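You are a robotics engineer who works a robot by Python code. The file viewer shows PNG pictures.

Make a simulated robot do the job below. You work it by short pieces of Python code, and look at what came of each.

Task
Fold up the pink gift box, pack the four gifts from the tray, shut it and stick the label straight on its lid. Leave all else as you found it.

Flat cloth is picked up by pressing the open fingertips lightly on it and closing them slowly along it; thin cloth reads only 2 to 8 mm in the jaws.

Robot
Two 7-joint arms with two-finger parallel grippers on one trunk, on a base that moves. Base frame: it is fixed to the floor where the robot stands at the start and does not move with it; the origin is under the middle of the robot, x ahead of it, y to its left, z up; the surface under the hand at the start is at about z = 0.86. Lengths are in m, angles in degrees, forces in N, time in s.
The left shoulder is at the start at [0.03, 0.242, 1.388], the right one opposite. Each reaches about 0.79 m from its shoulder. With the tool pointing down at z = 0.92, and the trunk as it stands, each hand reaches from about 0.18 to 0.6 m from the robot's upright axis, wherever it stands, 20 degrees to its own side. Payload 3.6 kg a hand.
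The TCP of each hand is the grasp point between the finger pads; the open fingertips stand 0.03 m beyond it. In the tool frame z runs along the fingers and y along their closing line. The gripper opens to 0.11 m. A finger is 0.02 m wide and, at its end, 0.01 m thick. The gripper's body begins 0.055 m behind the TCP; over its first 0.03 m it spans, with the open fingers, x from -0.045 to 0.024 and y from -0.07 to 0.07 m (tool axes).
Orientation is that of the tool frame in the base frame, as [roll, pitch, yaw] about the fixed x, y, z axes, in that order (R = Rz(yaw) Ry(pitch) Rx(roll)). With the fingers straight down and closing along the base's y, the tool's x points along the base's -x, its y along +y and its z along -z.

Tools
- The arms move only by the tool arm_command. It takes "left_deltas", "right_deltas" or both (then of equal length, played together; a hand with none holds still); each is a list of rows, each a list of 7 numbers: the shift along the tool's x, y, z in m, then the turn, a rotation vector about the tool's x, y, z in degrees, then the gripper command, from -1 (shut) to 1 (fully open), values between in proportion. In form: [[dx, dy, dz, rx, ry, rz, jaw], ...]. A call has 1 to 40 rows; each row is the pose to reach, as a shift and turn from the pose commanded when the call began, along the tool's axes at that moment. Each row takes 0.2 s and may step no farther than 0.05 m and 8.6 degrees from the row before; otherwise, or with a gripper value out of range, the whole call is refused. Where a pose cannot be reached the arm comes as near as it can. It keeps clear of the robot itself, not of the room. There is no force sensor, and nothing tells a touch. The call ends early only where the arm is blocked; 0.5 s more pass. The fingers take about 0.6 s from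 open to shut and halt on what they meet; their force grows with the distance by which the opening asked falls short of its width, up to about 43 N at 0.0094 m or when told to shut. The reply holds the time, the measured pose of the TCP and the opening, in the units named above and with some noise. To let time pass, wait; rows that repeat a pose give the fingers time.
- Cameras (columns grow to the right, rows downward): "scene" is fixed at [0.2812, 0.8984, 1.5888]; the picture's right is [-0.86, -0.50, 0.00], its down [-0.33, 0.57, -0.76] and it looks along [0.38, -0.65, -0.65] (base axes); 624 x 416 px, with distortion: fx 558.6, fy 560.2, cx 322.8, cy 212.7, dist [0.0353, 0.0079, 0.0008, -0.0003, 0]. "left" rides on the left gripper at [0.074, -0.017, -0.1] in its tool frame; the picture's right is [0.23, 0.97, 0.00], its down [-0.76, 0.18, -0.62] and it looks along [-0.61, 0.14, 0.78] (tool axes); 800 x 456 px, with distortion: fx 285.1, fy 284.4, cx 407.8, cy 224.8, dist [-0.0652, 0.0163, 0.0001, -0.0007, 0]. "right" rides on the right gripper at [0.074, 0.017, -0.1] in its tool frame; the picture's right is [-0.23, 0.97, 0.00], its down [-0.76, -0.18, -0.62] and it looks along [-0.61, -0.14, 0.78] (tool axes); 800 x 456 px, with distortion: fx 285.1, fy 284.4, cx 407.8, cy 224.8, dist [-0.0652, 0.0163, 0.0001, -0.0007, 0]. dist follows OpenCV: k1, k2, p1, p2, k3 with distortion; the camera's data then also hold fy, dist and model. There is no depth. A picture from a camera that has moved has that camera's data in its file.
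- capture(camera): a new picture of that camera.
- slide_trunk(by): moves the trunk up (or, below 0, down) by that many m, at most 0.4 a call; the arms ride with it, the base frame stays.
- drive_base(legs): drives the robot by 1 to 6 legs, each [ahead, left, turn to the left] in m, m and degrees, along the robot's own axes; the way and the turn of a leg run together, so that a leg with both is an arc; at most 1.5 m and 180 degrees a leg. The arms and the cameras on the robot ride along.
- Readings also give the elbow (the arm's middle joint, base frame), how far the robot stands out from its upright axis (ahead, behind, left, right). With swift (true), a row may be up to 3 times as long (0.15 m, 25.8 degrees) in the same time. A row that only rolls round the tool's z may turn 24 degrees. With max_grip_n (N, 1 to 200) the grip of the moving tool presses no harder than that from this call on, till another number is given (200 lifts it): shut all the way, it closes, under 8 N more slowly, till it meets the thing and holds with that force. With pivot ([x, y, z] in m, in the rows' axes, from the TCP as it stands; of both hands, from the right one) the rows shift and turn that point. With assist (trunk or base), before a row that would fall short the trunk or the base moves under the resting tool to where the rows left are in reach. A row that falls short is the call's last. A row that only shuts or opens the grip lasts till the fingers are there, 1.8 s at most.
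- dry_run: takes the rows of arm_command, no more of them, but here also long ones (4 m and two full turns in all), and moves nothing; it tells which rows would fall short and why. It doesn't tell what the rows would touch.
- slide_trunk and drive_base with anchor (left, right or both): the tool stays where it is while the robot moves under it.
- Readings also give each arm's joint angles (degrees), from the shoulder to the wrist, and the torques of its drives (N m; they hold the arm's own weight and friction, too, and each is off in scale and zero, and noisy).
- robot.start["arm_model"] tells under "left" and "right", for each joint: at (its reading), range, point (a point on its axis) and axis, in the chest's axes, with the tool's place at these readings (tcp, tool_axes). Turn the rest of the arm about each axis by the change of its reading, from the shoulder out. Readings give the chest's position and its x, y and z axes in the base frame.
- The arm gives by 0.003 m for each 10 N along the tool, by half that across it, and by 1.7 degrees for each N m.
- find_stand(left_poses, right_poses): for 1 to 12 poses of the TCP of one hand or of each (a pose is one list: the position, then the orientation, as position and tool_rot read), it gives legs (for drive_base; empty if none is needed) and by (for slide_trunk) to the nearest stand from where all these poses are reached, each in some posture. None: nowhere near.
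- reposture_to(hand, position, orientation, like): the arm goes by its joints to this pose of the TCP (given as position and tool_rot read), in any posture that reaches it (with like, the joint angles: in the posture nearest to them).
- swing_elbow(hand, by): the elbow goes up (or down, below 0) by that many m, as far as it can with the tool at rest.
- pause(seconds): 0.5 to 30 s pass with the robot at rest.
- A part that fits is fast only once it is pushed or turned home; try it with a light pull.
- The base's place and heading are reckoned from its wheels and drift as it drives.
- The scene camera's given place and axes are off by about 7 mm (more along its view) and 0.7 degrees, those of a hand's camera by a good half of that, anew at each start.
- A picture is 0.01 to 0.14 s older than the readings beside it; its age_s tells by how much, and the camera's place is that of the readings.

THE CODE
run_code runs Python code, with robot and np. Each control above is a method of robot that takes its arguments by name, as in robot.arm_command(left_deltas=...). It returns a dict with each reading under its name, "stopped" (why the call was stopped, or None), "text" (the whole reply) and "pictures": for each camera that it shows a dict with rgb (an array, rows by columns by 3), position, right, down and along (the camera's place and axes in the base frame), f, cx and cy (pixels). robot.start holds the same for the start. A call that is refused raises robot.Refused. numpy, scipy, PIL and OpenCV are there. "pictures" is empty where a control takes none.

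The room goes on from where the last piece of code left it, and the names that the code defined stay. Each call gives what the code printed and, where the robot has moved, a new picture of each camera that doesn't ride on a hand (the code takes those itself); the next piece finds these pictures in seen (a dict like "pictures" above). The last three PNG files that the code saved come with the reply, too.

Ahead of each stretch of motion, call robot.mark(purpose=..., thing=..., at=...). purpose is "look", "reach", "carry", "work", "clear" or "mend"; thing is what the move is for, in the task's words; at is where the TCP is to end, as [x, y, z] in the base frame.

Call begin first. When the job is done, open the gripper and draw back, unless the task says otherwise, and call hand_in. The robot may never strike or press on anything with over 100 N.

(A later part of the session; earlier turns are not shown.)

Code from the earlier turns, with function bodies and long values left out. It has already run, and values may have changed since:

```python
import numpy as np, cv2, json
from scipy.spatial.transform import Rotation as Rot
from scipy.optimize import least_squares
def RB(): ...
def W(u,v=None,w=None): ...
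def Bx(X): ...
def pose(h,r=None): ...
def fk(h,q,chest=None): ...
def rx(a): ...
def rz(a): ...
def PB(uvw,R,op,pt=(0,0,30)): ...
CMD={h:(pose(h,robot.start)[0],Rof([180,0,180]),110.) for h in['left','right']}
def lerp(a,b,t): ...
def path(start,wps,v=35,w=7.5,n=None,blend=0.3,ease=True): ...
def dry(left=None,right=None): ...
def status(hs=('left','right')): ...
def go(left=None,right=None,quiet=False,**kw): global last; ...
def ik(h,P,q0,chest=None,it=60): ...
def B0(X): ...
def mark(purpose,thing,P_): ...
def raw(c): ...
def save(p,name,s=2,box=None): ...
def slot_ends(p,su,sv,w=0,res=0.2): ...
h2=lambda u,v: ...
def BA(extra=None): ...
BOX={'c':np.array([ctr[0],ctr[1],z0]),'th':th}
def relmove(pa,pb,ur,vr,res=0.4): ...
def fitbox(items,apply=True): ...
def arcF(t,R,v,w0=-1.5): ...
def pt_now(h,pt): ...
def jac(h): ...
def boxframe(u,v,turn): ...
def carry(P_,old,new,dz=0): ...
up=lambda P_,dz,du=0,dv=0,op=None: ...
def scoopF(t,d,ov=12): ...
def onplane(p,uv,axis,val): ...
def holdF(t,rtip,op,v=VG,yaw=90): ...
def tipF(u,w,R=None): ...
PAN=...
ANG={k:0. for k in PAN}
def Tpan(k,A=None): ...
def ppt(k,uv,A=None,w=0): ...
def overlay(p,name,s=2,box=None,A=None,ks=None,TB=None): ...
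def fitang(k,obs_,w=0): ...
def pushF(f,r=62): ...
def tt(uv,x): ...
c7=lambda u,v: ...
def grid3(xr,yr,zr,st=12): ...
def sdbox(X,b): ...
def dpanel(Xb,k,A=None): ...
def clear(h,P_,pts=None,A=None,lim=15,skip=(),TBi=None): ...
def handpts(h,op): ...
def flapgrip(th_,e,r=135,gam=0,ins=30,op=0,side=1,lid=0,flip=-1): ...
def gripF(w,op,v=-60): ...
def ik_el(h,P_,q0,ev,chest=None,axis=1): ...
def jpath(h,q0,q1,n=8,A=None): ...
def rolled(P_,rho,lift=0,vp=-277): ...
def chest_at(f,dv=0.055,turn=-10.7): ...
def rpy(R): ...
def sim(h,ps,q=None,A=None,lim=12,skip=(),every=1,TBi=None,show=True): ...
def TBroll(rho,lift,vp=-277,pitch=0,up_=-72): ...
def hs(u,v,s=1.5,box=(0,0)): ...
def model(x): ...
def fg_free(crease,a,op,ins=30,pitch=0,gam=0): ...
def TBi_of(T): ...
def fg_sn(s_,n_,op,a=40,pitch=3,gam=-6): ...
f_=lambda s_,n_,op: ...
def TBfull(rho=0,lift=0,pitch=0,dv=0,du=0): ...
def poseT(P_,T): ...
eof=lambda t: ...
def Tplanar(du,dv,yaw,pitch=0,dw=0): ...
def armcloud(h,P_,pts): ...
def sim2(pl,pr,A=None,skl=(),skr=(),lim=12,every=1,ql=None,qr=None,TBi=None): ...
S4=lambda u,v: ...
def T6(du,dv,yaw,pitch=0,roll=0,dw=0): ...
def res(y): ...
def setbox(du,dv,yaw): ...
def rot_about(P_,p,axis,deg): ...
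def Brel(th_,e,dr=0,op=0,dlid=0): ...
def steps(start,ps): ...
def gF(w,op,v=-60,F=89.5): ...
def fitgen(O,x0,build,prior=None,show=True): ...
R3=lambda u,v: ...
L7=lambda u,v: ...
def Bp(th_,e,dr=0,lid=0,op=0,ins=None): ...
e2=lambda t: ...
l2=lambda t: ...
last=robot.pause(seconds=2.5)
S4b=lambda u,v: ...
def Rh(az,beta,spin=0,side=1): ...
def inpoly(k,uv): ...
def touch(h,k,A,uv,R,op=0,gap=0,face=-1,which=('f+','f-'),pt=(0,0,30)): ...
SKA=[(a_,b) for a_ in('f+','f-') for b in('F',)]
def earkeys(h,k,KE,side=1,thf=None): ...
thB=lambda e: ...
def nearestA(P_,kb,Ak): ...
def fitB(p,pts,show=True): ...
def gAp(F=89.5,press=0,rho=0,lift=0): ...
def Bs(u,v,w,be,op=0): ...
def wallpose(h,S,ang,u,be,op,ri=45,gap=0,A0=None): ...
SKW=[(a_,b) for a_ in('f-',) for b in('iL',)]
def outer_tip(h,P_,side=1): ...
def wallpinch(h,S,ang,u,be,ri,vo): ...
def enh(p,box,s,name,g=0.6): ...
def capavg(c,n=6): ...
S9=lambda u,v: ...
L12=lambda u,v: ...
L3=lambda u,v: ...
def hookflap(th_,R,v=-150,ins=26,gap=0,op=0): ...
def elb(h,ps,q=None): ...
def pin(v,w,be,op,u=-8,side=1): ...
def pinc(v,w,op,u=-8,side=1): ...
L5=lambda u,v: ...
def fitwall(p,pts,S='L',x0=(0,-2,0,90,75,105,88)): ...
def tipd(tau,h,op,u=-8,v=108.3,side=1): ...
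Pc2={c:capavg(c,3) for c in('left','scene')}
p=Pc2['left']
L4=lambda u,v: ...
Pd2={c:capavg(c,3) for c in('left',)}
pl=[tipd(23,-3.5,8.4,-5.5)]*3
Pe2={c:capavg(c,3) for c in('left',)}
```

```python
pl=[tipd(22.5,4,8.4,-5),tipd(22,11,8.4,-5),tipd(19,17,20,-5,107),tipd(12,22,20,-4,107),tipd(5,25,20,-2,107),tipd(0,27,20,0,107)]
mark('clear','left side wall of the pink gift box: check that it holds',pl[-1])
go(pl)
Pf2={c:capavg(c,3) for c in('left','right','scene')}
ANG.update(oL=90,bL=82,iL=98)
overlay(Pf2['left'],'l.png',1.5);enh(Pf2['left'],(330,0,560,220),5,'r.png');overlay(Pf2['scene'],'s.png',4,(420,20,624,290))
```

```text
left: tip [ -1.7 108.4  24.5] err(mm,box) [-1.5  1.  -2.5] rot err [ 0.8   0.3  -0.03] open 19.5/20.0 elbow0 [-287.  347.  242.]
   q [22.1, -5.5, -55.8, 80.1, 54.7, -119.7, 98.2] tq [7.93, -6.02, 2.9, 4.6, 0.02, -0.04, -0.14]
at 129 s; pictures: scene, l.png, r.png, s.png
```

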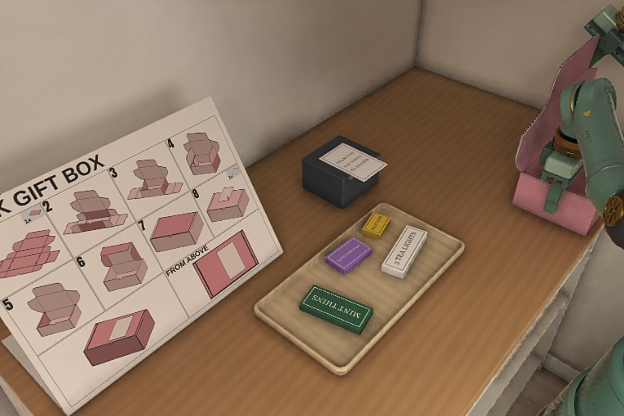

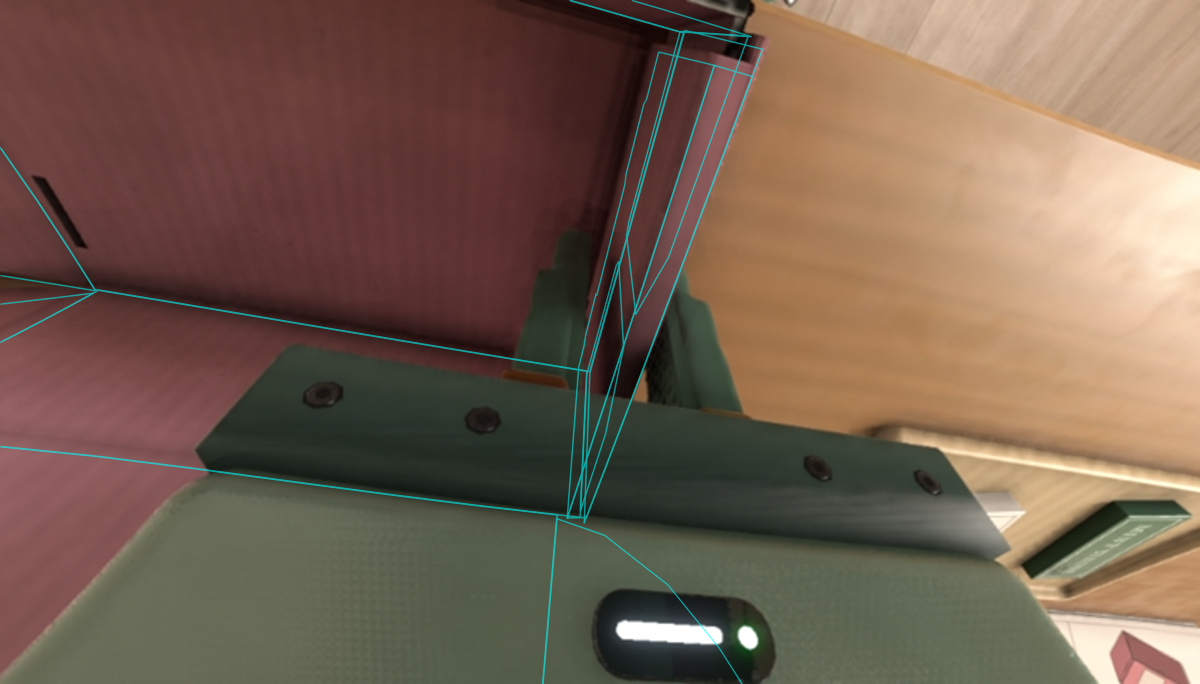

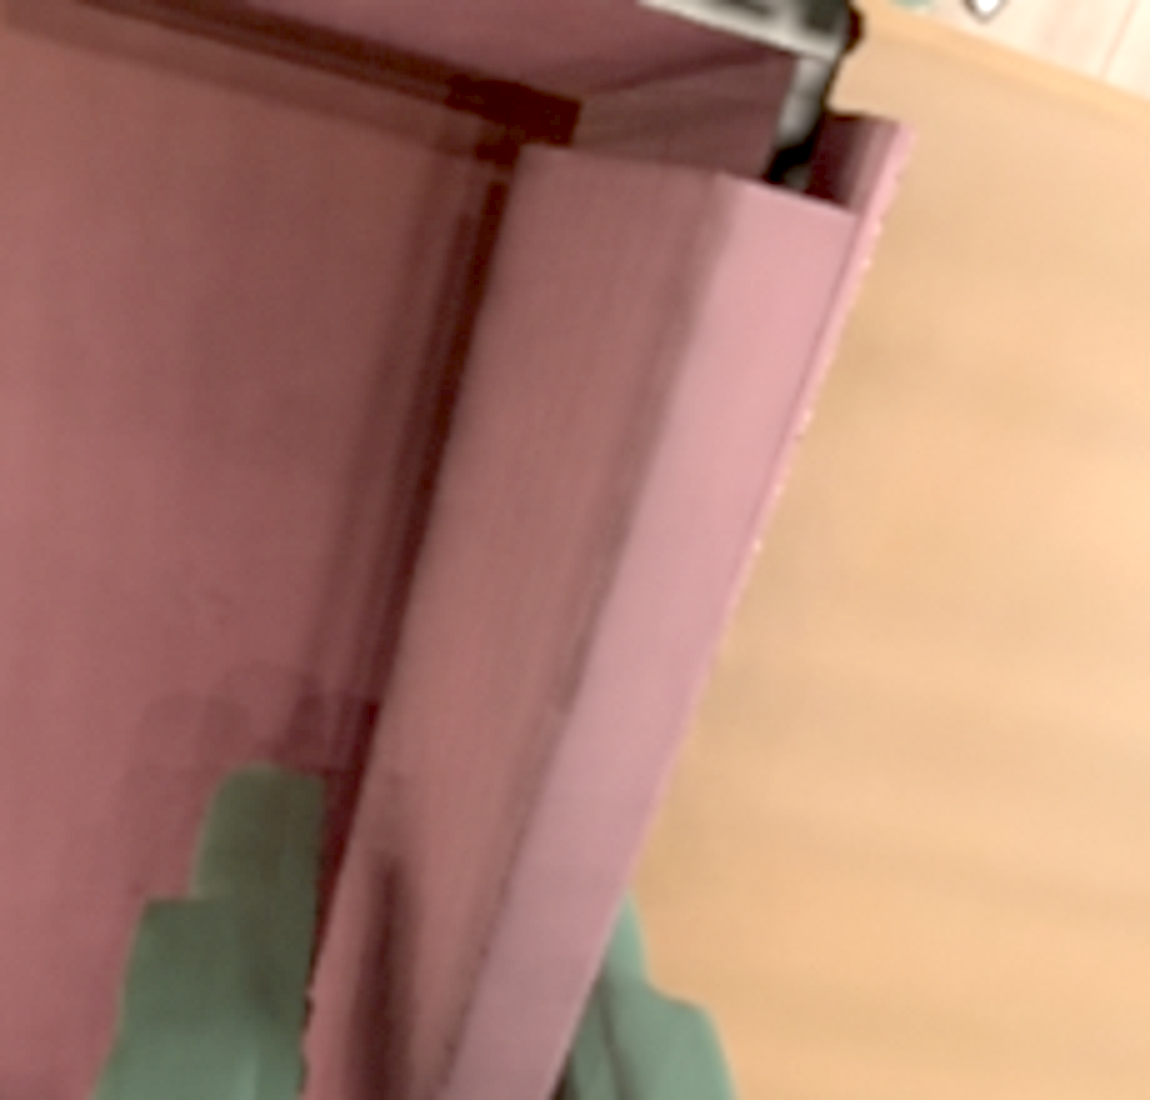

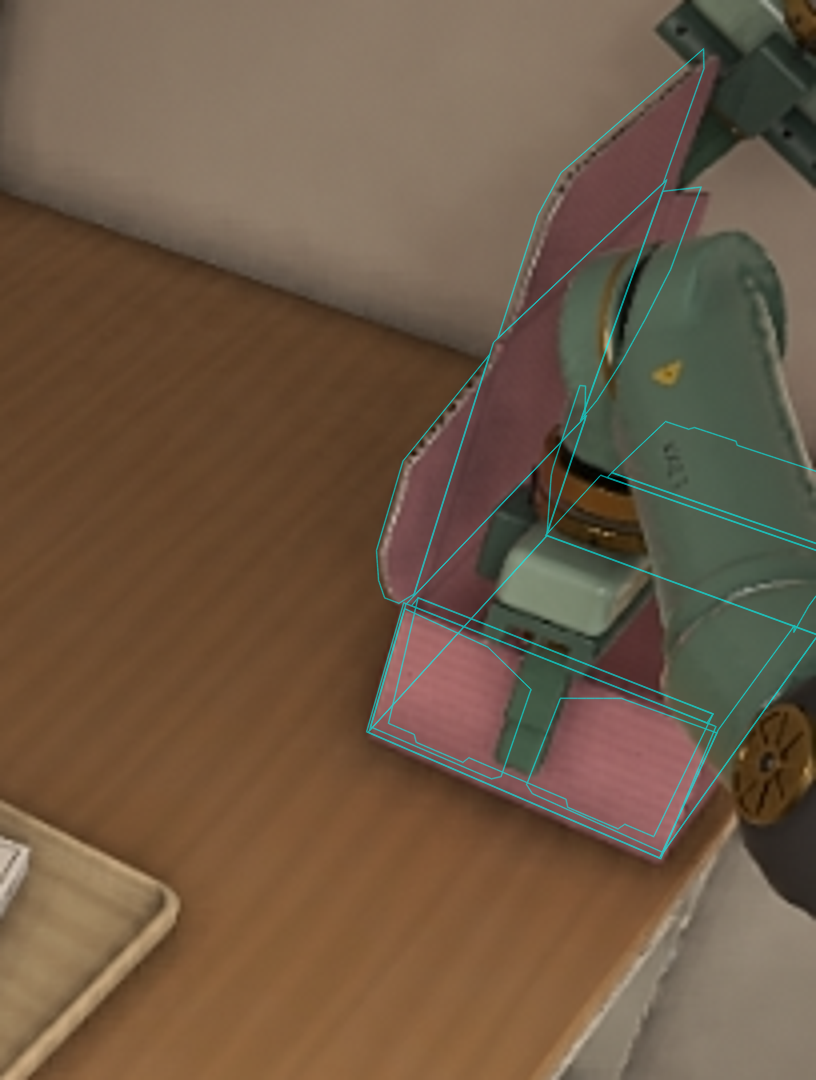

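```python
O=[(Pf2['left'],'oL',(-72.7,191.6,-2),L5(912,128)),(Pf2['left'],'iL',(-65.5,273.5,-2),L5(525,147)),(Pf2['left'],'base',(23,-106.6),hs(39,177)),(Pf2['left'],'base',(52,-106.6),hs(83,247)),(Pf2['left'],'base',(72,-111),hs(95,290)),
   (Pf2['scene'],'oL',(72.7,112.5,-2),S4b(371,738)),(Pf2['scene'],'oL',(-72.7,112.5,-2),S4b(660,862))]
x=fitgen(O,[0,0,0],lambda x:(ANG,T6(*x)));setbox(*x)
print(pt_now('left',(0,0,30)))
cur=dict(BOX);NEW2=boxframe(-127,200,3)
ANG.update(B=87,lid=-2,F=87.5,eBR=-20,eFR=-19)
BOX.update(NEW2)
print(B0(W(ppt('oL',[(72.7,112.5),(-72.7,112.5)],ANG,-2))).round(0))
gB=PB([0,110,20],Rh(0,0,90),0)
KE=[(-20,-28,42,20,47,21,8),(-5,-18,42,18,47,20,0),(10,-6,42,16,47,20,0),(25,6,42,16,47,20,0),(45,19,39,17,47,20,0),(70,30,34,22,47,20,0),(95,37,28,31,47,20,0),(120,41,24,39,47,20,0),(148,44,22,43,47,20,0),(168,48,22,42,47,20,0)]
kb,Ak=earkeys('right','eBR',KE,-1,lambda e:dict(B=np.interp(e,(-20,0,60,120),(87,92,90,85.5))))
ql,_,_=ik('left',gB,last['left_joint angles'])
pp=path(CMD['right'],[up(CMD['right'],45,du=20),PB([140,-215,170],lerp(CMD['right'],kb[0],0.5)[1],0),PB([128,-185,55],lerp(CMD['right'],kb[0],0.9)[1],0),kb[0]],v=35)
ql,qr=sim2([gB],pp,ANG,skl=[(a_,b) for a_ in('f+','f-') for b in PAN],lim=12,ql=ql,every=2)
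sim2([gB],kb,Ak,skl=[(a_,b) for a_ in('f+','f-') for b in PAN],skr=[(a_,'eBR') for a_ in('f+','f-')],lim=12,ql=ql,qr=qr)
BOX.update(cur)
```

```text
[-1.2 -1.   0.2] res [ 1.8  0.3 -1.8 -0.6 -1.2  1.8 -0.9  1.7  0.1 -1.4 -0.7 -1.   0.8 -0.4]
BOX in B0 [-118.4    3.9    0. ] 1.52
[-1.000e-01  1.094e+02  2.450e+01]
[[ -60.  318.    0.]
 [-206.  311.    0.]]
contact (e,h,rho) [(-20, 42, 65), (-5, 16, 54), (10, 16, 55), (25, 16, 56), (45, 28, 41), (70, 27, 42), (95, 27, 44), (120, 26, 46), (148, 26, 51), (168, 26, 54)]
 1 |L [  0 110  20] e0 dq0 m38j4 el511 {} |R [ 116 -342  211] e0 dq9 m21j5 el-130 {} hh355
 3 |L [  0 110  20] e0 dq0 m38j4 el511 {} |R [ 129 -280  192] e0 dq6 m20j6 el-125 {} hh312
 5 |L [  0 110  20] e0 dq0 m38j4 el511 {} |R [ 137 -223  165] e0 dq7 m17j6 el-102 {} hh269
 7 |L [  0 110  20] e0 dq0 m38j4 el511 {} |R [ 134 -199  108] e0 dq10 m12j5 el-82 {} hh244
 9 |L [  0 110  20] e0 dq0 m38j4 el511 {} |R [ 125 -178   49] e0 dq14 m9j5 el-67 {} hh228
11 |L [  0 110  20] e0 dq0 m38j4 el511 {} |R [ 111 -147   19] e0 dq5 m8j5 el-55 {'f+:eBR': 8, 'body:dR': 12} hh205
 0 |L [  0 110  20] e0 dq0 m38j4 el511 {} |R [ 111 -147   19] e0 dq0 m8j5 el-55 {'body:dR': 12} hh205
 1 |L [  0 110  20] e0 dq0 m38j4 el511 {} |R [  89 -156   20] e0 dq21 m8j5 el-49 {} hh207
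 2 |L [  0 110  20] e0 dq0 m38j4 el511 {} |R [  76 -159   20] e0 dq13 m8j5 el-30 {} hh207
 3 |L [  0 110  20] e0 dq0 m38j4 el511 {} |R [  63 -159   20] e0 dq11 m6j2 el-2 {'f-:oR': 12} hh203
 4 |L [  0 110  20] e0 dq0 m38j4 el511 {} |R [  47 -153   20] e0 dq17 m1j2 el22 {'f-:oR': 12} hh179
 5 |L [  0 110  20] e0 dq0 m38j4 el511 {} |R [  33 -139   21] e0 dq26 m1j2 el29 {} hh148
 6 |L [  0 110  20] e0 dq0 m38j4 el511 {} |R [  25 -121   22] e0 dq26 m1j2 el32 {} hh118
 7 |L [  0 110  20] e0 dq0 m38j4 el511 {} |R [  26 -100   24] e0 dq19 m1j2 el35 {} hh95
 8 |L [  0 110  20] e0 dq0 m38j4 el511 {} |R [ 37 -78  23] e0 dq13 m1j2 el38 {} hh74
 9 |L [  0 110  20] e0 dq0 m38j4 el511 {} |R [ 52 -67  22] e0 dq7 m1j2 el38 {'body:lid': 10, 'body:dR': 6} hh60
at 129 s; pictures: none, as the robot has not moved
```

```python
cur=dict(BOX);NEW2=boxframe(-127,205,3)
gB0=PB([0,109.3,24],Rh(0,0,90),0)
cl=CMD['left']
def TBi_frame(fr):
    "box coords (present BOX) -> coords in frame fr"
    Rf=rz(np.degrees(fr['th']));c0=BOX['c'].copy();R0_=RB()
    return lambda X:((c0+X@R0_.T/1000)-fr['c'])@Rf*1000
g0=(cl[0]+RB()@np.array([1,1,-0.5])/1000,RB()@rx(-0.6)@RB().T@cl[1],0)
gN=carry(g0,cur,NEW2)
pl=[g0]+path(g0,[up(lerp(g0,gN,0.15),2),up(lerp(g0,gN,0.85),2),up(gN,-2.5)],v=34,blend=0.3)+[up(gN,-6)]
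cr=CMD['right'];w0=up(cr,42,du=22)
BOX.update(NEW2)
KE=[(-20,-28,42,20,47,21,8),(-5,-18,42,18,47,20,0),(10,-6,42,16,47,20,0),(25,6,42,16,47,20,0),(45,19,39,17,47,20,0),(70,30,34,22,47,20,0),(95,37,28,31,47,20,0),(120,41,25,38,47,20,0),(148,46,25,40,47,20,0),(168,52,26,38,47,20,0)]
kb,Ak=earkeys('right','eBR',KE,-1,lambda e:dict(B=np.interp(e,(-20,0,60,120),(87,92,90,85.5))))
pr=path(cr,[w0,PB([142,-235,150],lerp(cr,kb[0],0.55)[1],0),PB([130,-185,52],lerp(cr,kb[0],0.92)[1],0),kb[0]],v=40,w=8,blend=0.4,ease=False)
fs=[np.clip(np.linalg.norm((P_[0]-g0[0])[:2])/np.linalg.norm((gN[0]-g0[0])[:2]),0,1) for P_ in pl]
TT=[TBi_frame({'c':cur['c']*(1-f)+NEW2['c']*f,'th':cur['th']*(1-f)+NEW2['th']*f}) for f in fs]
p2=path(kb[0],kb[1:],v=15,w=7.5,blend=0.3,ease=False)+[kb[-1]]*3
As=[dict(ANG,B=88)]*len(pr)+[nearestA(P_,kb,Ak) for P_ in p2]
SKF=[(a_,b) for a_ in('f+','f-') for b in PAN]
print(len(pl),len(pr),len(p2))
sim2(pl,pr+p2,As,skl=SKF,skr=[(a_,'eBR') for a_ in('f+','f-')],lim=12,TBi=TT,every=2)
print(steps(CMD['left'],pl).max(0),steps(CMD['right'],pr+p2).max(0),dry(pl,pr+p2))
BOX.update(cur)
```

```text
contact (e,h,rho) [(-20, 42, 65), (-5, 16, 54), (10, 16, 55), (25, 16, 56), (45, 28, 41), (70, 27, 42), (95, 27, 44), (120, 26, 47), (148, 27, 51), (168, 27, 54)]
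10 10 19
 1 |L [  3 -77  28] e0 dq3 m21j2 el364 {} |R [ 123 -329  198] e0 dq7 m20j5 el-129 {'body:tuck': 8} hh166
 3 |L [  3 -19  29] e0 dq5 m29j2 el412 {} |R [ 134 -275  170] e0 dq7 m18j5 el-120 {} hh187
 5 |L [ 3 39 28] e0 dq4 m38j2 el460 {} |R [ 139 -228  131] e0 dq9 m13j5 el-97 {} hh206
 7 |L [ 3 97 26] e0 dq4 m38j4 el506 {} |R [ 132 -194   71] e0 dq14 m10j5 el-73 {} hh230
 9 |L [  3 109  21] e0 dq1 m38j4 el514 {} |R [ 111 -147   19] e0 dq10 m8j5 el-52 {'body:dR': 12} hh204
11 |L [  3 109  21] e0 dq0 m38j4 el514 {} |R [  88 -157   20] e0 dq10 m8j5 el-44 {} hh207
13 |L [  3 109  21] e0 dq0 m38j4 el514 {} |R [  70 -159   20] e0 dq7 m8j5 el-16 {} hh205
15 |L [  3 109  21] e0 dq0 m38j4 el514 {} |R [  55 -155   20] e0 dq7 m2j2 el16 {'f-:oR': 12} hh190
17 |L [  3 109  21] e0 dq0 m38j4 el514 {} |R [  40 -146   20] e0 dq12 m1j2 el27 {} hh163
19 |L [  3 109  21] e0 dq0 m38j4 el514 {} |R [  30 -133   21] e0 dq12 m1j2 el30 {} hh136
21 |L [  3 109  21] e0 dq0 m38j4 el514 {} |R [  25 -114   23] e0 dq11 m1j2 el33 {} hh110
23 |L [  3 109  21] e0 dq0 m38j4 el514 {} |R [ 32 -88  23] e0 dq8 m1j2 el37 {} hh84
25 |L [  3 109  21] e0 dq0 m38j4 el514 {} |R [ 52 -67  22] e0 dq7 m1j2 el39 {'f-:B': 12, 'body:dR': 12} hh61
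27 |L [  3 109  21] e0 dq0 m38j4 el514 {} |R [ 52 -67  22] e0 dq0 m1j2 el39 {'f-:B': 12, 'body:dR': 12} hh61
28 |L [  3 109  21] e0 dq0 m38j4 el514 {} |R [ 52 -67  22] e0 dq0 m1j2 el39 {'f-:B': 12, 'body:dR': 12} hh61
[29.02326661  0.6       ] [36.63018857  7.32760627] right hand would fall short: row 13, 14, 15, 16, 17, 18, 19, 20, 21, 22, 23, 24, 25, 26, 27, 28, 29 (row 13: the arm would meet the robot's body; short by 0.006 m and 4.0 degrees; the last pose is in reach with the trunk moved by -0.25 m; with assist the robot looks for a place from which the rows are in reach)
at 129 s; pictures: scene
```

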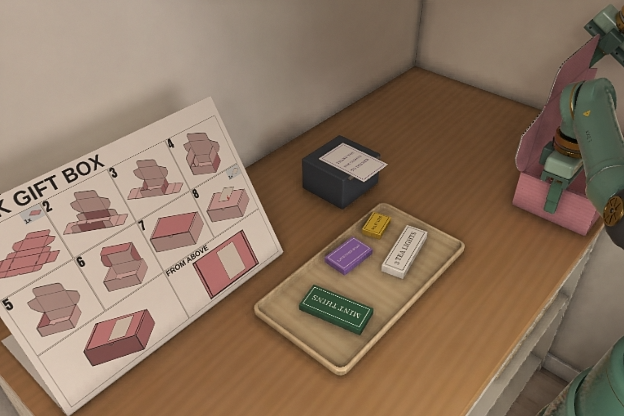

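```python
def ik_free(h,P_,q0,ev,chest=None):
    q=np.array(q0,float)
    def r(x):
        t,R,pts,ax=fk(h,x,chest)
        return np.r_[(P_[0]-t)*1000,300*Rot.from_matrix(P_[1]@R.T).as_rotvec(),0.05*(B0(pts[3])[1]-ev)]
    s=least_squares(r,q);t,R,pts,ax=fk(h,s.x,chest)
    return s.x,np.abs(s.fun[:6]).max(),pts
BOX.update(NEW2)
qn=np.array(last['right_joint angles'])
tests={'ear start':kb[0],'ear 25':kb[3],'ear 70':kb[5],'ear 168':kb[-1],'Fear start':PB([-115,-143,34],Rh(5,16,68,-1),0),'Fear end':PB([-50,-68,30],Rh(0,20,90,-1),0),
 'stage33':PB([-20,-292,16],Rh(0,33,90,-1),0),'lift':PB([-20,-200,95],Rh(0,30,90,-1),0),'up':PB([-20,-135,119],Rh(0,22,90,-1),0),'over':PB([-15,-96,76],Rh(0,15,90,-1),60),'pinch':PB([0,-110,25],Rh(0,0,90,-1),9),'palm':tipd(22,8,9,0,110,-1)}
for k,P_ in tests.items():
    print(k,end=': ')
    for ev in(-40,-100,-170):
        q,e,pts=ik_free('right',P_,qn,ev);print(q.round(0).astype(int),'' if e<0.5 else f'e{e:.0f}',end=' ')
    print()
BOX.update(cur)
```

```text
ear start: [ 39 -10  26  38 145 124  26]  [ 39   5 -23  38 201 110  48]  [ 56  16 -90  38 277  82  60]  
ear 25: [  8  -9  14  84 172 117  59]  [  7   3  -1  84 192 105  75]  [  9  18 -20  84 215  88  92]  
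ear 70: [ -8  -8   0 103 175  94 107]  [ -7   4 -11 103 184  87 122]  [ -2  18 -25 103 195  76 141]  
ear 168: [ -3  -6 -24  99 156  85 175]  [  4   6 -37  99 163  84 191]  [ 22  21 -63  99 176  77 219]  
Fear start: [-25  -7 -11 123 145 117 129]  [-22   5 -19 123 154 114 143]  [-16  19 -30 123 165 108 162]  
Fear end: [ -9  -6 -22 108 151 115 160]  [ -3   6 -33 108 164 110 177]  [ 10  20 -51 108 182  97 201]  
stage33: [  6 -11  36  95 136 147  87]  [ -1   1  22  95 163 135 111]  [ -5  15   8  95 189 118 134]  
lift: [ -3  -9  11 116  91 204  63]  [ -4   3   2 116  90 219  62]  [ -4  17  -8 116 183 124 156]  
up: [ -3  -7  -9 121 131 154 128]  [  0   5 -17 121  83 217  82]  [  6  19 -28 121 174 126 175]  
over: [ -2  -6 -21 112 138 134 150]  [  4   6 -31 111 154 129 168]  [ 16  20 -48 111 177 114 194]  
pinch: [  3  -5 -28  98 131 127 160]  [ 11   7 -42  98 148 125 177]  [ 36  21 -76  98 185 106 215]  
palm: [-13  -5 -28 105 134  88 178]  [ -5   7 -41 105 139  94 191]  [ 15  21 -66 105 151  98 215]
at 129 s; pictures: none, as the robot has not moved
```

```python
qn=np.array(last['right_joint angles'])
qa=np.array([8,2,10,116,146,60,34.]);qb=np.array([16,4,0,100,24,-60,-128.])
def Pq_(h,q,op=0): t,R,_,_=fk(h,q);return (t,R,op)
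# my model is off from the readings by a few mm; keep that offset
off=pose('right')[0]-fk('right',qn)[0];print('fk offset',(off*1000).round(1))
Pa_=Pq_('right',qa);Pb_=Pq_('right',qb)
pr=path(cr,[up(cr,30,du=26)[:1]+(lerp(cr,Pa_,0.12)[1],0),Pa_],v=40,w=8,blend=0.4)
BOX.update(NEW2)
fs=[np.clip(np.linalg.norm((P_[0]-g0[0])[:2])/np.linalg.norm((gN[0]-g0[0])[:2]),0,1) for P_ in pl]
TT=[TBi_frame({'c':cur['c']*(1-f)+NEW2['c']*f,'th':cur['th']*(1-f)+NEW2['th']*f}) for f in fs]
ql,qr=sim2(pl,pr,dict(ANG,B=88),skl=SKF,lim=14,TBi=TT)
print(qr.round(0),dry(pl,pr))
print('flip');jpath('right',qr,qb,9)
T_=np.array([fk('right',qr*(1-t)+qb*t)[0] for t in np.linspace(0,1,21)]);d=(T_[-1]-T_[0]);d/=np.linalg.norm(d);r_=T_-T_[0]
print('off line',np.linalg.norm(r_-np.clip(r_@d,0,np.linalg.norm(T_[-1]-T_[0]))[:,None]*d,axis=1).max().round(3))
p1=path(Pb_,[PB([150,-230,140],lerp(Pb_,kb[0],0.6)[1],0),PB([130,-185,52],lerp(Pb_,kb[0],0.93)[1],0),kb[0]],v=40,w=8,blend=0.4,ease=False)
sim2([pl[-1]],p1+p2,[ANG]*len(p1)+[nearestA(P_,kb,Ak) for P_ in p2],skl=SKF,skr=[(a_,'eBR') for a_ in('f+','f-')],lim=12,every=2,ql=ql,qr=qb)
BOX.update(cur)
```

```text
fk offset [-0.5  1.2 -0.5]
 0 |L [  3 -93  27] e0 dq1 m18j2 el351 {} |R [ 110 -360  190] e0 dq3 m20j5 el-104 {'f+:dR': 12, 'body:tuck': 10} hh162
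 1 |L [  3 -77  28] e0 dq3 m21j2 el364 {} |R [ 128 -370  208] e0 dq4 m20j4 el-107 {} hh173
 2 |L [  3 -48  28] e0 dq5 m25j2 el388 {} |R [ 141 -382  221] e0 dq7 m20j4 el-107 {} hh198
 3 |L [  3 -19  29] e0 dq5 m29j2 el412 {} |R [ 154 -394  233] e0 dq8 m21j4 el-109 {} hh225
 4 |L [ 3 10 29] e0 dq4 m34j2 el436 {} |R [ 166 -407  245] e0 dq8 m22j4 el-112 {} hh253
 5 |L [ 3 39 28] e0 dq4 m38j2 el460 {} |R [ 177 -419  257] e0 dq9 m22j5 el-117 {'cam:wall': 11} hh282
 6 |L [ 3 68 28] e0 dq4 m40j4 el483 {} |R [ 189 -431  269] e0 dq9 m21j5 el-124 {'cam:wall': 8} hh314
 7 |L [ 3 97 26] e0 dq4 m38j4 el506 {} |R [ 201 -442  282] e0 dq9 m20j5 el-132 {'cam:wall': 5} hh348
 8 |L [  3 109  24] e0 dq2 m37j4 el515 {} |R [ 205 -446  287] e0 dq4 m20j5 el-136 {'cam:wall': 4} hh362
 9 |L [  3 109  21] e0 dq1 m38j4 el514 {} |R [ 205 -446  287] e0 dq0 m20j5 el-136 {'cam:wall': 4} hh363
[  7.   9.   5. 116. 144.  63.  42.] every row is in reach
flip
[ 205. -446.  287.] [-350. -136.  221.] {'cam:wall': 4}
[ 212. -463.  349.] [-344. -132.  222.] {'body:wall': 9}
[ 218. -446.  404.] [-338. -128.  223.] {}
[ 228. -403.  437.] [-332. -124.  224.] {}
[ 244. -348.  439.] [-326. -120.  225.] {}
[ 263. -299.  409.] [-320. -116.  226.] {}
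[ 280. -271.  353.] [-314. -113.  227.] {}
[ 287. -274.  285.] [-308. -109.  229.] {}
[ 279. -308.  224.] [-303. -105.  231.] {}
off line 0.157
 1 |L [  3 109  21] e0 dq0 m38j4 el514 {} |R [ 249 -291  201] e0 dq11 m20j2 el-71 {} hh298
 3 |L [  3 109  21] e0 dq0 m38j4 el514 {} |R [ 218 -272  180] e0 dq10 m14j2 el-36 {} hh268
 5 |L [  3 109  21] e0 dq0 m38j4 el514 {} |R [ 187 -252  160] e0 dq9 m8j2 el-6 {} hh240
 7 |L [  3 109  21] e0 dq0 m38j4 el514 {} |R [ 160 -233  136] e0 dq7 m4j2 el9 {} hh227
 9 |L [  3 109  21] e0 dq0 m38j4 el514 {} |R [ 142 -213  105] e0 dq7 m3j2 el11 {} hh227
11 |L [  3 109  21] e0 dq0 m38j4 el514 {} |R [ 132 -191   66] e0 dq11 m5j2 el-1 {} hh232
13 |L [  3 109  21] e0 dq0 m38j4 el514 {} |R [ 111 -147   19] e0 dq12 m10j2 el-28 {'body:dR': 12} hh204
15 |L [  3 109  21] e0 dq0 m38j4 el514 {} |R [  88 -157   20] e0 dq10 m3j2 el5 {} hh207
17 |L [  3 109  21] e0 dq0 m38j4 el514 {} |R [  70 -159   20] e0 dq7 m1j2 el17 {} hh205
19 |L [  3 109  21] e0 dq0 m38j4 el514 {} |R [  55 -155   20] e0 dq6 m1j2 el21 {'f-:oR': 12} hh190
21 |L [  3 109  21] e0 dq0 m38j4 el514 {} |R [  40 -146   20] e0 dq6 m1j2 el26 {} hh163
23 |L [  3 109  21] e0 dq0 m38j4 el514 {} |R [  30 -133   21] e0 dq8 m1j2 el30 {} hh136
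25 |L [  3 109  21] e0 dq0 m38j4 el514 {} |R [  25 -114   23] e0 dq10 m1j2 el34 {} hh110
27 |L [  3 109  21] e0 dq0 m38j4 el514 {} |R [ 32 -88  23] e0 dq6 m1j2 el38 {} hh84
29 |L [  3 109  21] e0 dq0 m38j4 el514 {} |R [ 52 -67  22] e0 dq4 m1j2 el39 {'f-:B': 12, 'body:dR': 12} hh61
31 |L [  3 109  21] e0 dq0 m38j4 el514 {} |R [ 52 -67  22] e0 dq0 m1j2 el39 {'f-:B': 12, 'body:dR': 12} hh61
32 |L [  3 109  21] e0 dq0 m38j4 el514 {} |R [ 52 -67  22] e0 dq0 m1j2 el39 {'f-:B': 12, 'body:dR': 12} hh61
at 129 s; pictures: scene
```

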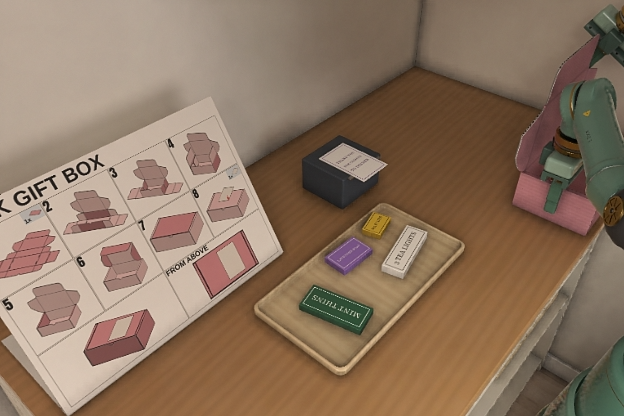

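```python
import inspect
S10=capavg('scene',4); Lc=capavg('left',2); Rc=capavg('right',2)
overlay(S10,'s.png',2); save(Lc,'l.png',1.5); save(Rc,'r.png',1.5)
status()
print(robot.start['arm_model']['right'])
```

```text
left: tip [-1.000e-01  1.094e+02  2.450e+01] err(mm,box) [-1.5  1.  -2.5] rot err [ 0.8   0.3  -0.03] open 19.5/20.0 elbow0 [-287.  347.  242.]
   q [22.1, -5.5, -55.8, 80.1, 54.7, -119.7, 98.2] tq [7.93, -6.02, 2.9, 4.6, 0.02, -0.04, -0.14]
right: tip [ 101.2 -151.2  170.8] err(mm,box) [-0.4  3.2 -2.7] rot err [-0.1  -0.2   0.57] open 0.0/0.0 elbow0 [-364.  -97.  213.]
   q [4.0, 1.6, 12.5, 123.6, 147.3, 119.6, 38.3] tq [6.38, 1.36, 0.3, 5.06, 0.07, -0.29, -0.06]
{'at': [9.79, -6.15, 18.77, 110.69, 102.26, 157.57, 89.54], 'range': [[-66.0, 170.0], [-23.0, 147.0], [-147.0, 147.0], [2.0, 144.0], [-164.0, 164.0], [-164.0, 164.0], [-172.0, 172.0]], 'point': [[0.0195, -0.1736, 0.0003], [0.0195, -0.2416, 0.0003], [0.0354, -0.2316, -0.0914], [0.0998, -0.2176, -0.3017], [0.1895, -0.249, -0.2842], [0.3498, -0.315, -0.1931], [0.3513, -0.315, -0.248]], 'axis': [[0.0, -1.0, 0.0001], [-0.9854, 0.0, -0.1705], [0.1695, 0.107, -0.9797], [-0.2998, -0.9414, -0.1547], [0.8184, -0.3371, 0.4654], [0.8793, -0.0065, -0.4762], [0.0275, 0.0005, -0.9996]], 'slides': [False, False, False, False, False, False, False], 'tcp': [0.355, -0.3149, -0.383], 'tool_axes': [[-0.9996, -0.0003, -0.0275], [-0.0003, 1.0, 0.0005], [0.0275, 0.0005, -0.9996]]}
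at 129 s; pictures: s.png, l.png, r.png
```

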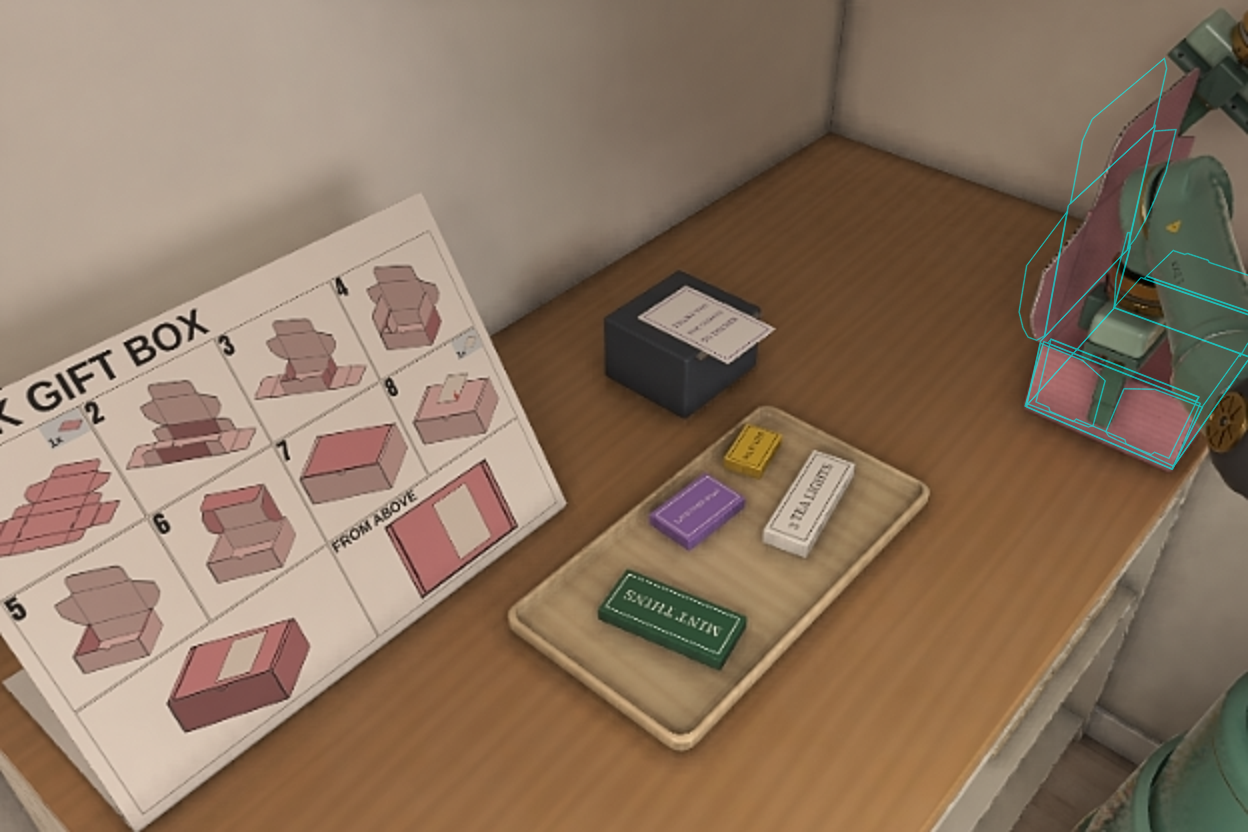

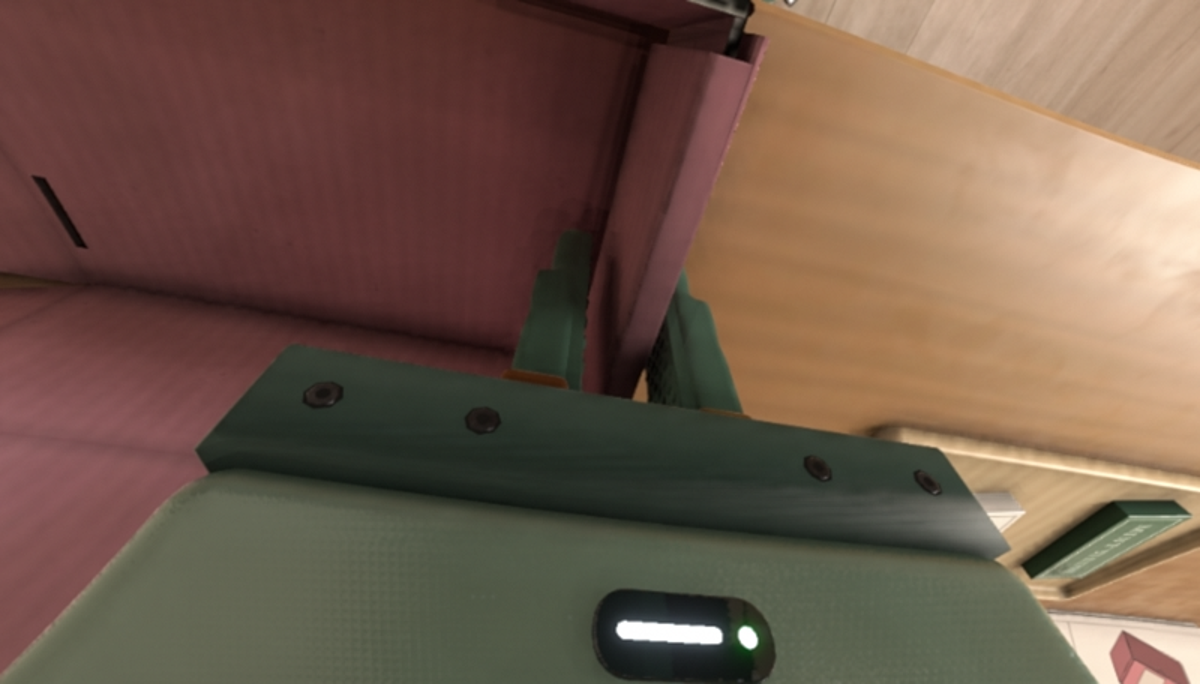

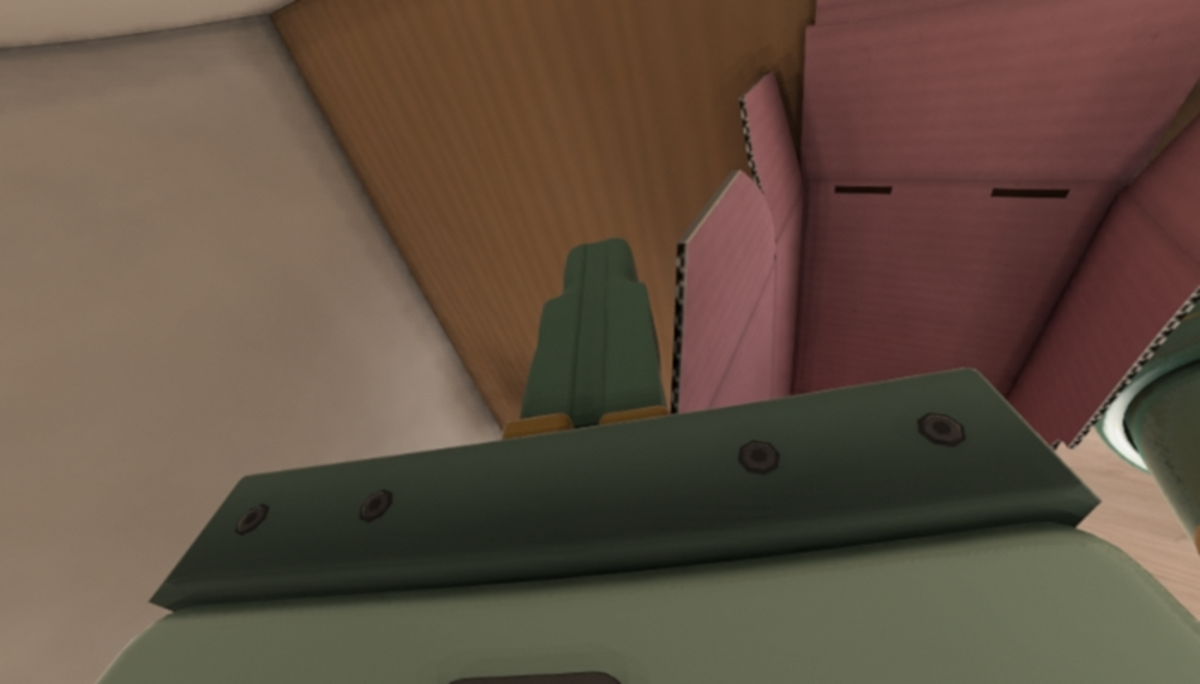

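```python
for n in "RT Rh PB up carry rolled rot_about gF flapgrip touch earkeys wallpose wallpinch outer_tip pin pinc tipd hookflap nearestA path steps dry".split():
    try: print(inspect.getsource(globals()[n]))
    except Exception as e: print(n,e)
print(SKF,SKA,SKW)
print(len(pl),[Bx(p[0]+p[1]@[0,0,.03]).round(0).tolist()+[round(p[2],1)] for p in pl])
print(len(cr),[Bx(p[0]+p[1]@[0,0,.03]).round(0).tolist()+[round(p[2],1)] for p in cr])
print(qa,qb)
```

```text
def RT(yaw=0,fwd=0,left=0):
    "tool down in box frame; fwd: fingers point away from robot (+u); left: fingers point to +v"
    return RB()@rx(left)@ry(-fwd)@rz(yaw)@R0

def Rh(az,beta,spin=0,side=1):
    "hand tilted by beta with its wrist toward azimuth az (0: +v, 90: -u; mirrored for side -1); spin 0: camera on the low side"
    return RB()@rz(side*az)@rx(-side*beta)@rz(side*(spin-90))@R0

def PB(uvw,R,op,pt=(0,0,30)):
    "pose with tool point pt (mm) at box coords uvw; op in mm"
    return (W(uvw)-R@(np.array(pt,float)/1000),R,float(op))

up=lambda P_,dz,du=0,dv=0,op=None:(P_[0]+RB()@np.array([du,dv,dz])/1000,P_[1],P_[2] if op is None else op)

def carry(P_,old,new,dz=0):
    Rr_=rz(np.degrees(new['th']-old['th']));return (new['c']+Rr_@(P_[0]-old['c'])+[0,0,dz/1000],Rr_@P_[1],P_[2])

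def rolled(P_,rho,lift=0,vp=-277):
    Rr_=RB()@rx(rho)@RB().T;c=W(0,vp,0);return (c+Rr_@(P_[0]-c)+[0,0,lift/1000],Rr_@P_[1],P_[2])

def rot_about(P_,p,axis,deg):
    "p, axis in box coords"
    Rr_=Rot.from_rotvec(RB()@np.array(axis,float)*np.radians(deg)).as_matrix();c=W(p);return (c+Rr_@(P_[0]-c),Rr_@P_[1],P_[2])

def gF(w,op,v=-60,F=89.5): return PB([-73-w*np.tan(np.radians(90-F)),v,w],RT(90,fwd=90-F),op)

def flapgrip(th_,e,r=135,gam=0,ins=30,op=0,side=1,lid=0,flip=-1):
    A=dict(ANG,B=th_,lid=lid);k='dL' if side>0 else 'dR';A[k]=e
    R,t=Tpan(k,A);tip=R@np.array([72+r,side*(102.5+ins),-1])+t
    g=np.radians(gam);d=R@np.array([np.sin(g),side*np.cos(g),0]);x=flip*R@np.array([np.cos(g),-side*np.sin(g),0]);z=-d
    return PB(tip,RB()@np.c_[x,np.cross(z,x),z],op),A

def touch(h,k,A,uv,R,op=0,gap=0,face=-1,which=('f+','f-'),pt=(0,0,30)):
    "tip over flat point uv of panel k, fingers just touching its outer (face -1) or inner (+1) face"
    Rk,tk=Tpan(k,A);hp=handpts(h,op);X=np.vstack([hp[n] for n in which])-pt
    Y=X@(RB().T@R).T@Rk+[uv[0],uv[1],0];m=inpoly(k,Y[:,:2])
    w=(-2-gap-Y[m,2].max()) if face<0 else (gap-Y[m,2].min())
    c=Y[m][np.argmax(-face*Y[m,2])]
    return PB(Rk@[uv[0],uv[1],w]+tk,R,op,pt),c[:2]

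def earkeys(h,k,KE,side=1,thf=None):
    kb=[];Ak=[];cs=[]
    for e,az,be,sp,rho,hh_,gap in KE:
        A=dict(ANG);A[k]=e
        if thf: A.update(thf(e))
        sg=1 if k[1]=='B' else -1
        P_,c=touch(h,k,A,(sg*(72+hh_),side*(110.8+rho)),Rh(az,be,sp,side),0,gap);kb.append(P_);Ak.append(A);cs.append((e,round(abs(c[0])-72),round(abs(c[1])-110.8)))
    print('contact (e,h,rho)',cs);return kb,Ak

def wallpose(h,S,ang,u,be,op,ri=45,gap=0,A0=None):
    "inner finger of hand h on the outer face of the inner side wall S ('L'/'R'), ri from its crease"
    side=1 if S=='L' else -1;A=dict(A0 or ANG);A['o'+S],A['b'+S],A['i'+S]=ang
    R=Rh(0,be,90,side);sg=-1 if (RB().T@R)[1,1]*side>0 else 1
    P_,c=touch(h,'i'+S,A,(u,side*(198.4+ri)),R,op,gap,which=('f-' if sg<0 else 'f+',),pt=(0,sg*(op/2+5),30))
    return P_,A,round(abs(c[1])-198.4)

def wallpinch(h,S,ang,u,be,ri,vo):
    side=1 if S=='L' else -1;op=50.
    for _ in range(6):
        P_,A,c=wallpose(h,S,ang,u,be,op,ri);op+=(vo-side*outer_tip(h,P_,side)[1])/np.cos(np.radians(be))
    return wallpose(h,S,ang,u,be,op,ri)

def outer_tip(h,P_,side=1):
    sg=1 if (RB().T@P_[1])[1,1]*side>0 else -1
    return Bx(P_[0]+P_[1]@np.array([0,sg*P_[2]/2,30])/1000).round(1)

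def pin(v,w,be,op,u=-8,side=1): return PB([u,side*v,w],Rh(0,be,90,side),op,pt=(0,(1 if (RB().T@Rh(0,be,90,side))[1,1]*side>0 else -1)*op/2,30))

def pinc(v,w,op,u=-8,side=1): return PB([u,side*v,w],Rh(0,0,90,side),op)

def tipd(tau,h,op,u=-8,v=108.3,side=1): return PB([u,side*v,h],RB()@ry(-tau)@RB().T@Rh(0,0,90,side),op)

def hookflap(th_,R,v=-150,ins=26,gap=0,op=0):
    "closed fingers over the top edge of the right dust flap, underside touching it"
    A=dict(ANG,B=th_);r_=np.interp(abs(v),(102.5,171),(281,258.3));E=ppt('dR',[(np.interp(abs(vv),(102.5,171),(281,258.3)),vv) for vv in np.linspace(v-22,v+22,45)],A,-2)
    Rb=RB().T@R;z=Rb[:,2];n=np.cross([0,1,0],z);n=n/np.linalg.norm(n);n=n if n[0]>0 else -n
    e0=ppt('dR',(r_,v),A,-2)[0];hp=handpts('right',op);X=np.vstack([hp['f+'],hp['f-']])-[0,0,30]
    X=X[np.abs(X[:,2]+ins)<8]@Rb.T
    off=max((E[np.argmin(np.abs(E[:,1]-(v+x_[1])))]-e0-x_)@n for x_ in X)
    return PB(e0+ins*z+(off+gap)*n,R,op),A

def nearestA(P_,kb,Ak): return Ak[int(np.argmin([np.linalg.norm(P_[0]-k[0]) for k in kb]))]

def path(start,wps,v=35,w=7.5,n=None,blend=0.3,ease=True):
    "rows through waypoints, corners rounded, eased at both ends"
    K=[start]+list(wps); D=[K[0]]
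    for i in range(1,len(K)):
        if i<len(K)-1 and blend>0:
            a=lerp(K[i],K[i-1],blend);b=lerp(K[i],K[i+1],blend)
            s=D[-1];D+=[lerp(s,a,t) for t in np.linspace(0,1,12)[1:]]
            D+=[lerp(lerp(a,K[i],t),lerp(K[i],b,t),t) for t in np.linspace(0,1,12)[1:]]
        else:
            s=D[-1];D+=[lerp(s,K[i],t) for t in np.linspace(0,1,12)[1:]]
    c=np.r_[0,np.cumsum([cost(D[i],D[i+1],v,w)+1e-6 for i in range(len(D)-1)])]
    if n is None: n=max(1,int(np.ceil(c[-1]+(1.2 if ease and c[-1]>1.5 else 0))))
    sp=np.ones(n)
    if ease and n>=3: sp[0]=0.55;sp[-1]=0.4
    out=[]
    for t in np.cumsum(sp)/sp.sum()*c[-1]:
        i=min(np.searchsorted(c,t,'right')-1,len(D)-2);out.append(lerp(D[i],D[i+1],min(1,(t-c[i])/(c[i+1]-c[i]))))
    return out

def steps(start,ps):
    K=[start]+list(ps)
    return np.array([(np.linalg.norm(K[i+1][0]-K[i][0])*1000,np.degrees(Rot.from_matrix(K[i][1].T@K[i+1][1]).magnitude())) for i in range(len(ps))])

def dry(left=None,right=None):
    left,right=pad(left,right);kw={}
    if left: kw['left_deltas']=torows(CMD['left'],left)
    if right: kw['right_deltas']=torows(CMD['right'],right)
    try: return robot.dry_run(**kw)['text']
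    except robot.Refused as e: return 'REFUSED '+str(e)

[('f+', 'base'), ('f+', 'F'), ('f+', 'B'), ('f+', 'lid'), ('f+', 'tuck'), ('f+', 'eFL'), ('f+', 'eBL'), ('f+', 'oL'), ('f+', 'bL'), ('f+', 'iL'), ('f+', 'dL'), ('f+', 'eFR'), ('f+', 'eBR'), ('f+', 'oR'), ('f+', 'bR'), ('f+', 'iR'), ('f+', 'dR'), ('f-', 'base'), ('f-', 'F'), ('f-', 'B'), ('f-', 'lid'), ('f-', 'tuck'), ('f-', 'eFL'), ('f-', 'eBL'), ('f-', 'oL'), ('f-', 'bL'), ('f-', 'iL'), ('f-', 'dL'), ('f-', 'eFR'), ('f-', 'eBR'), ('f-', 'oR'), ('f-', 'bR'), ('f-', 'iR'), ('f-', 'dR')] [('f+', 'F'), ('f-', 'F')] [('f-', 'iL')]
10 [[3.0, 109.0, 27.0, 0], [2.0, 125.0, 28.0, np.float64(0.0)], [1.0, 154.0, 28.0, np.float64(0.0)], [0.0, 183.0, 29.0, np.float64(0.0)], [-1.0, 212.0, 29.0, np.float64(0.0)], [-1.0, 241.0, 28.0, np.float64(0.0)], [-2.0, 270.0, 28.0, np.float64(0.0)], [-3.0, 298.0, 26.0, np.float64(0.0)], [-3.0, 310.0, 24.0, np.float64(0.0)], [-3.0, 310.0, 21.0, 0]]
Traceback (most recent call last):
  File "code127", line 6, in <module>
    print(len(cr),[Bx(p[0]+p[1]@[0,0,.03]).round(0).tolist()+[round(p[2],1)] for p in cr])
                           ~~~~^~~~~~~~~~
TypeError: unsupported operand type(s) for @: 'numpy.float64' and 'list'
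at 129 s; pictures: none, as the robot has not moved
```

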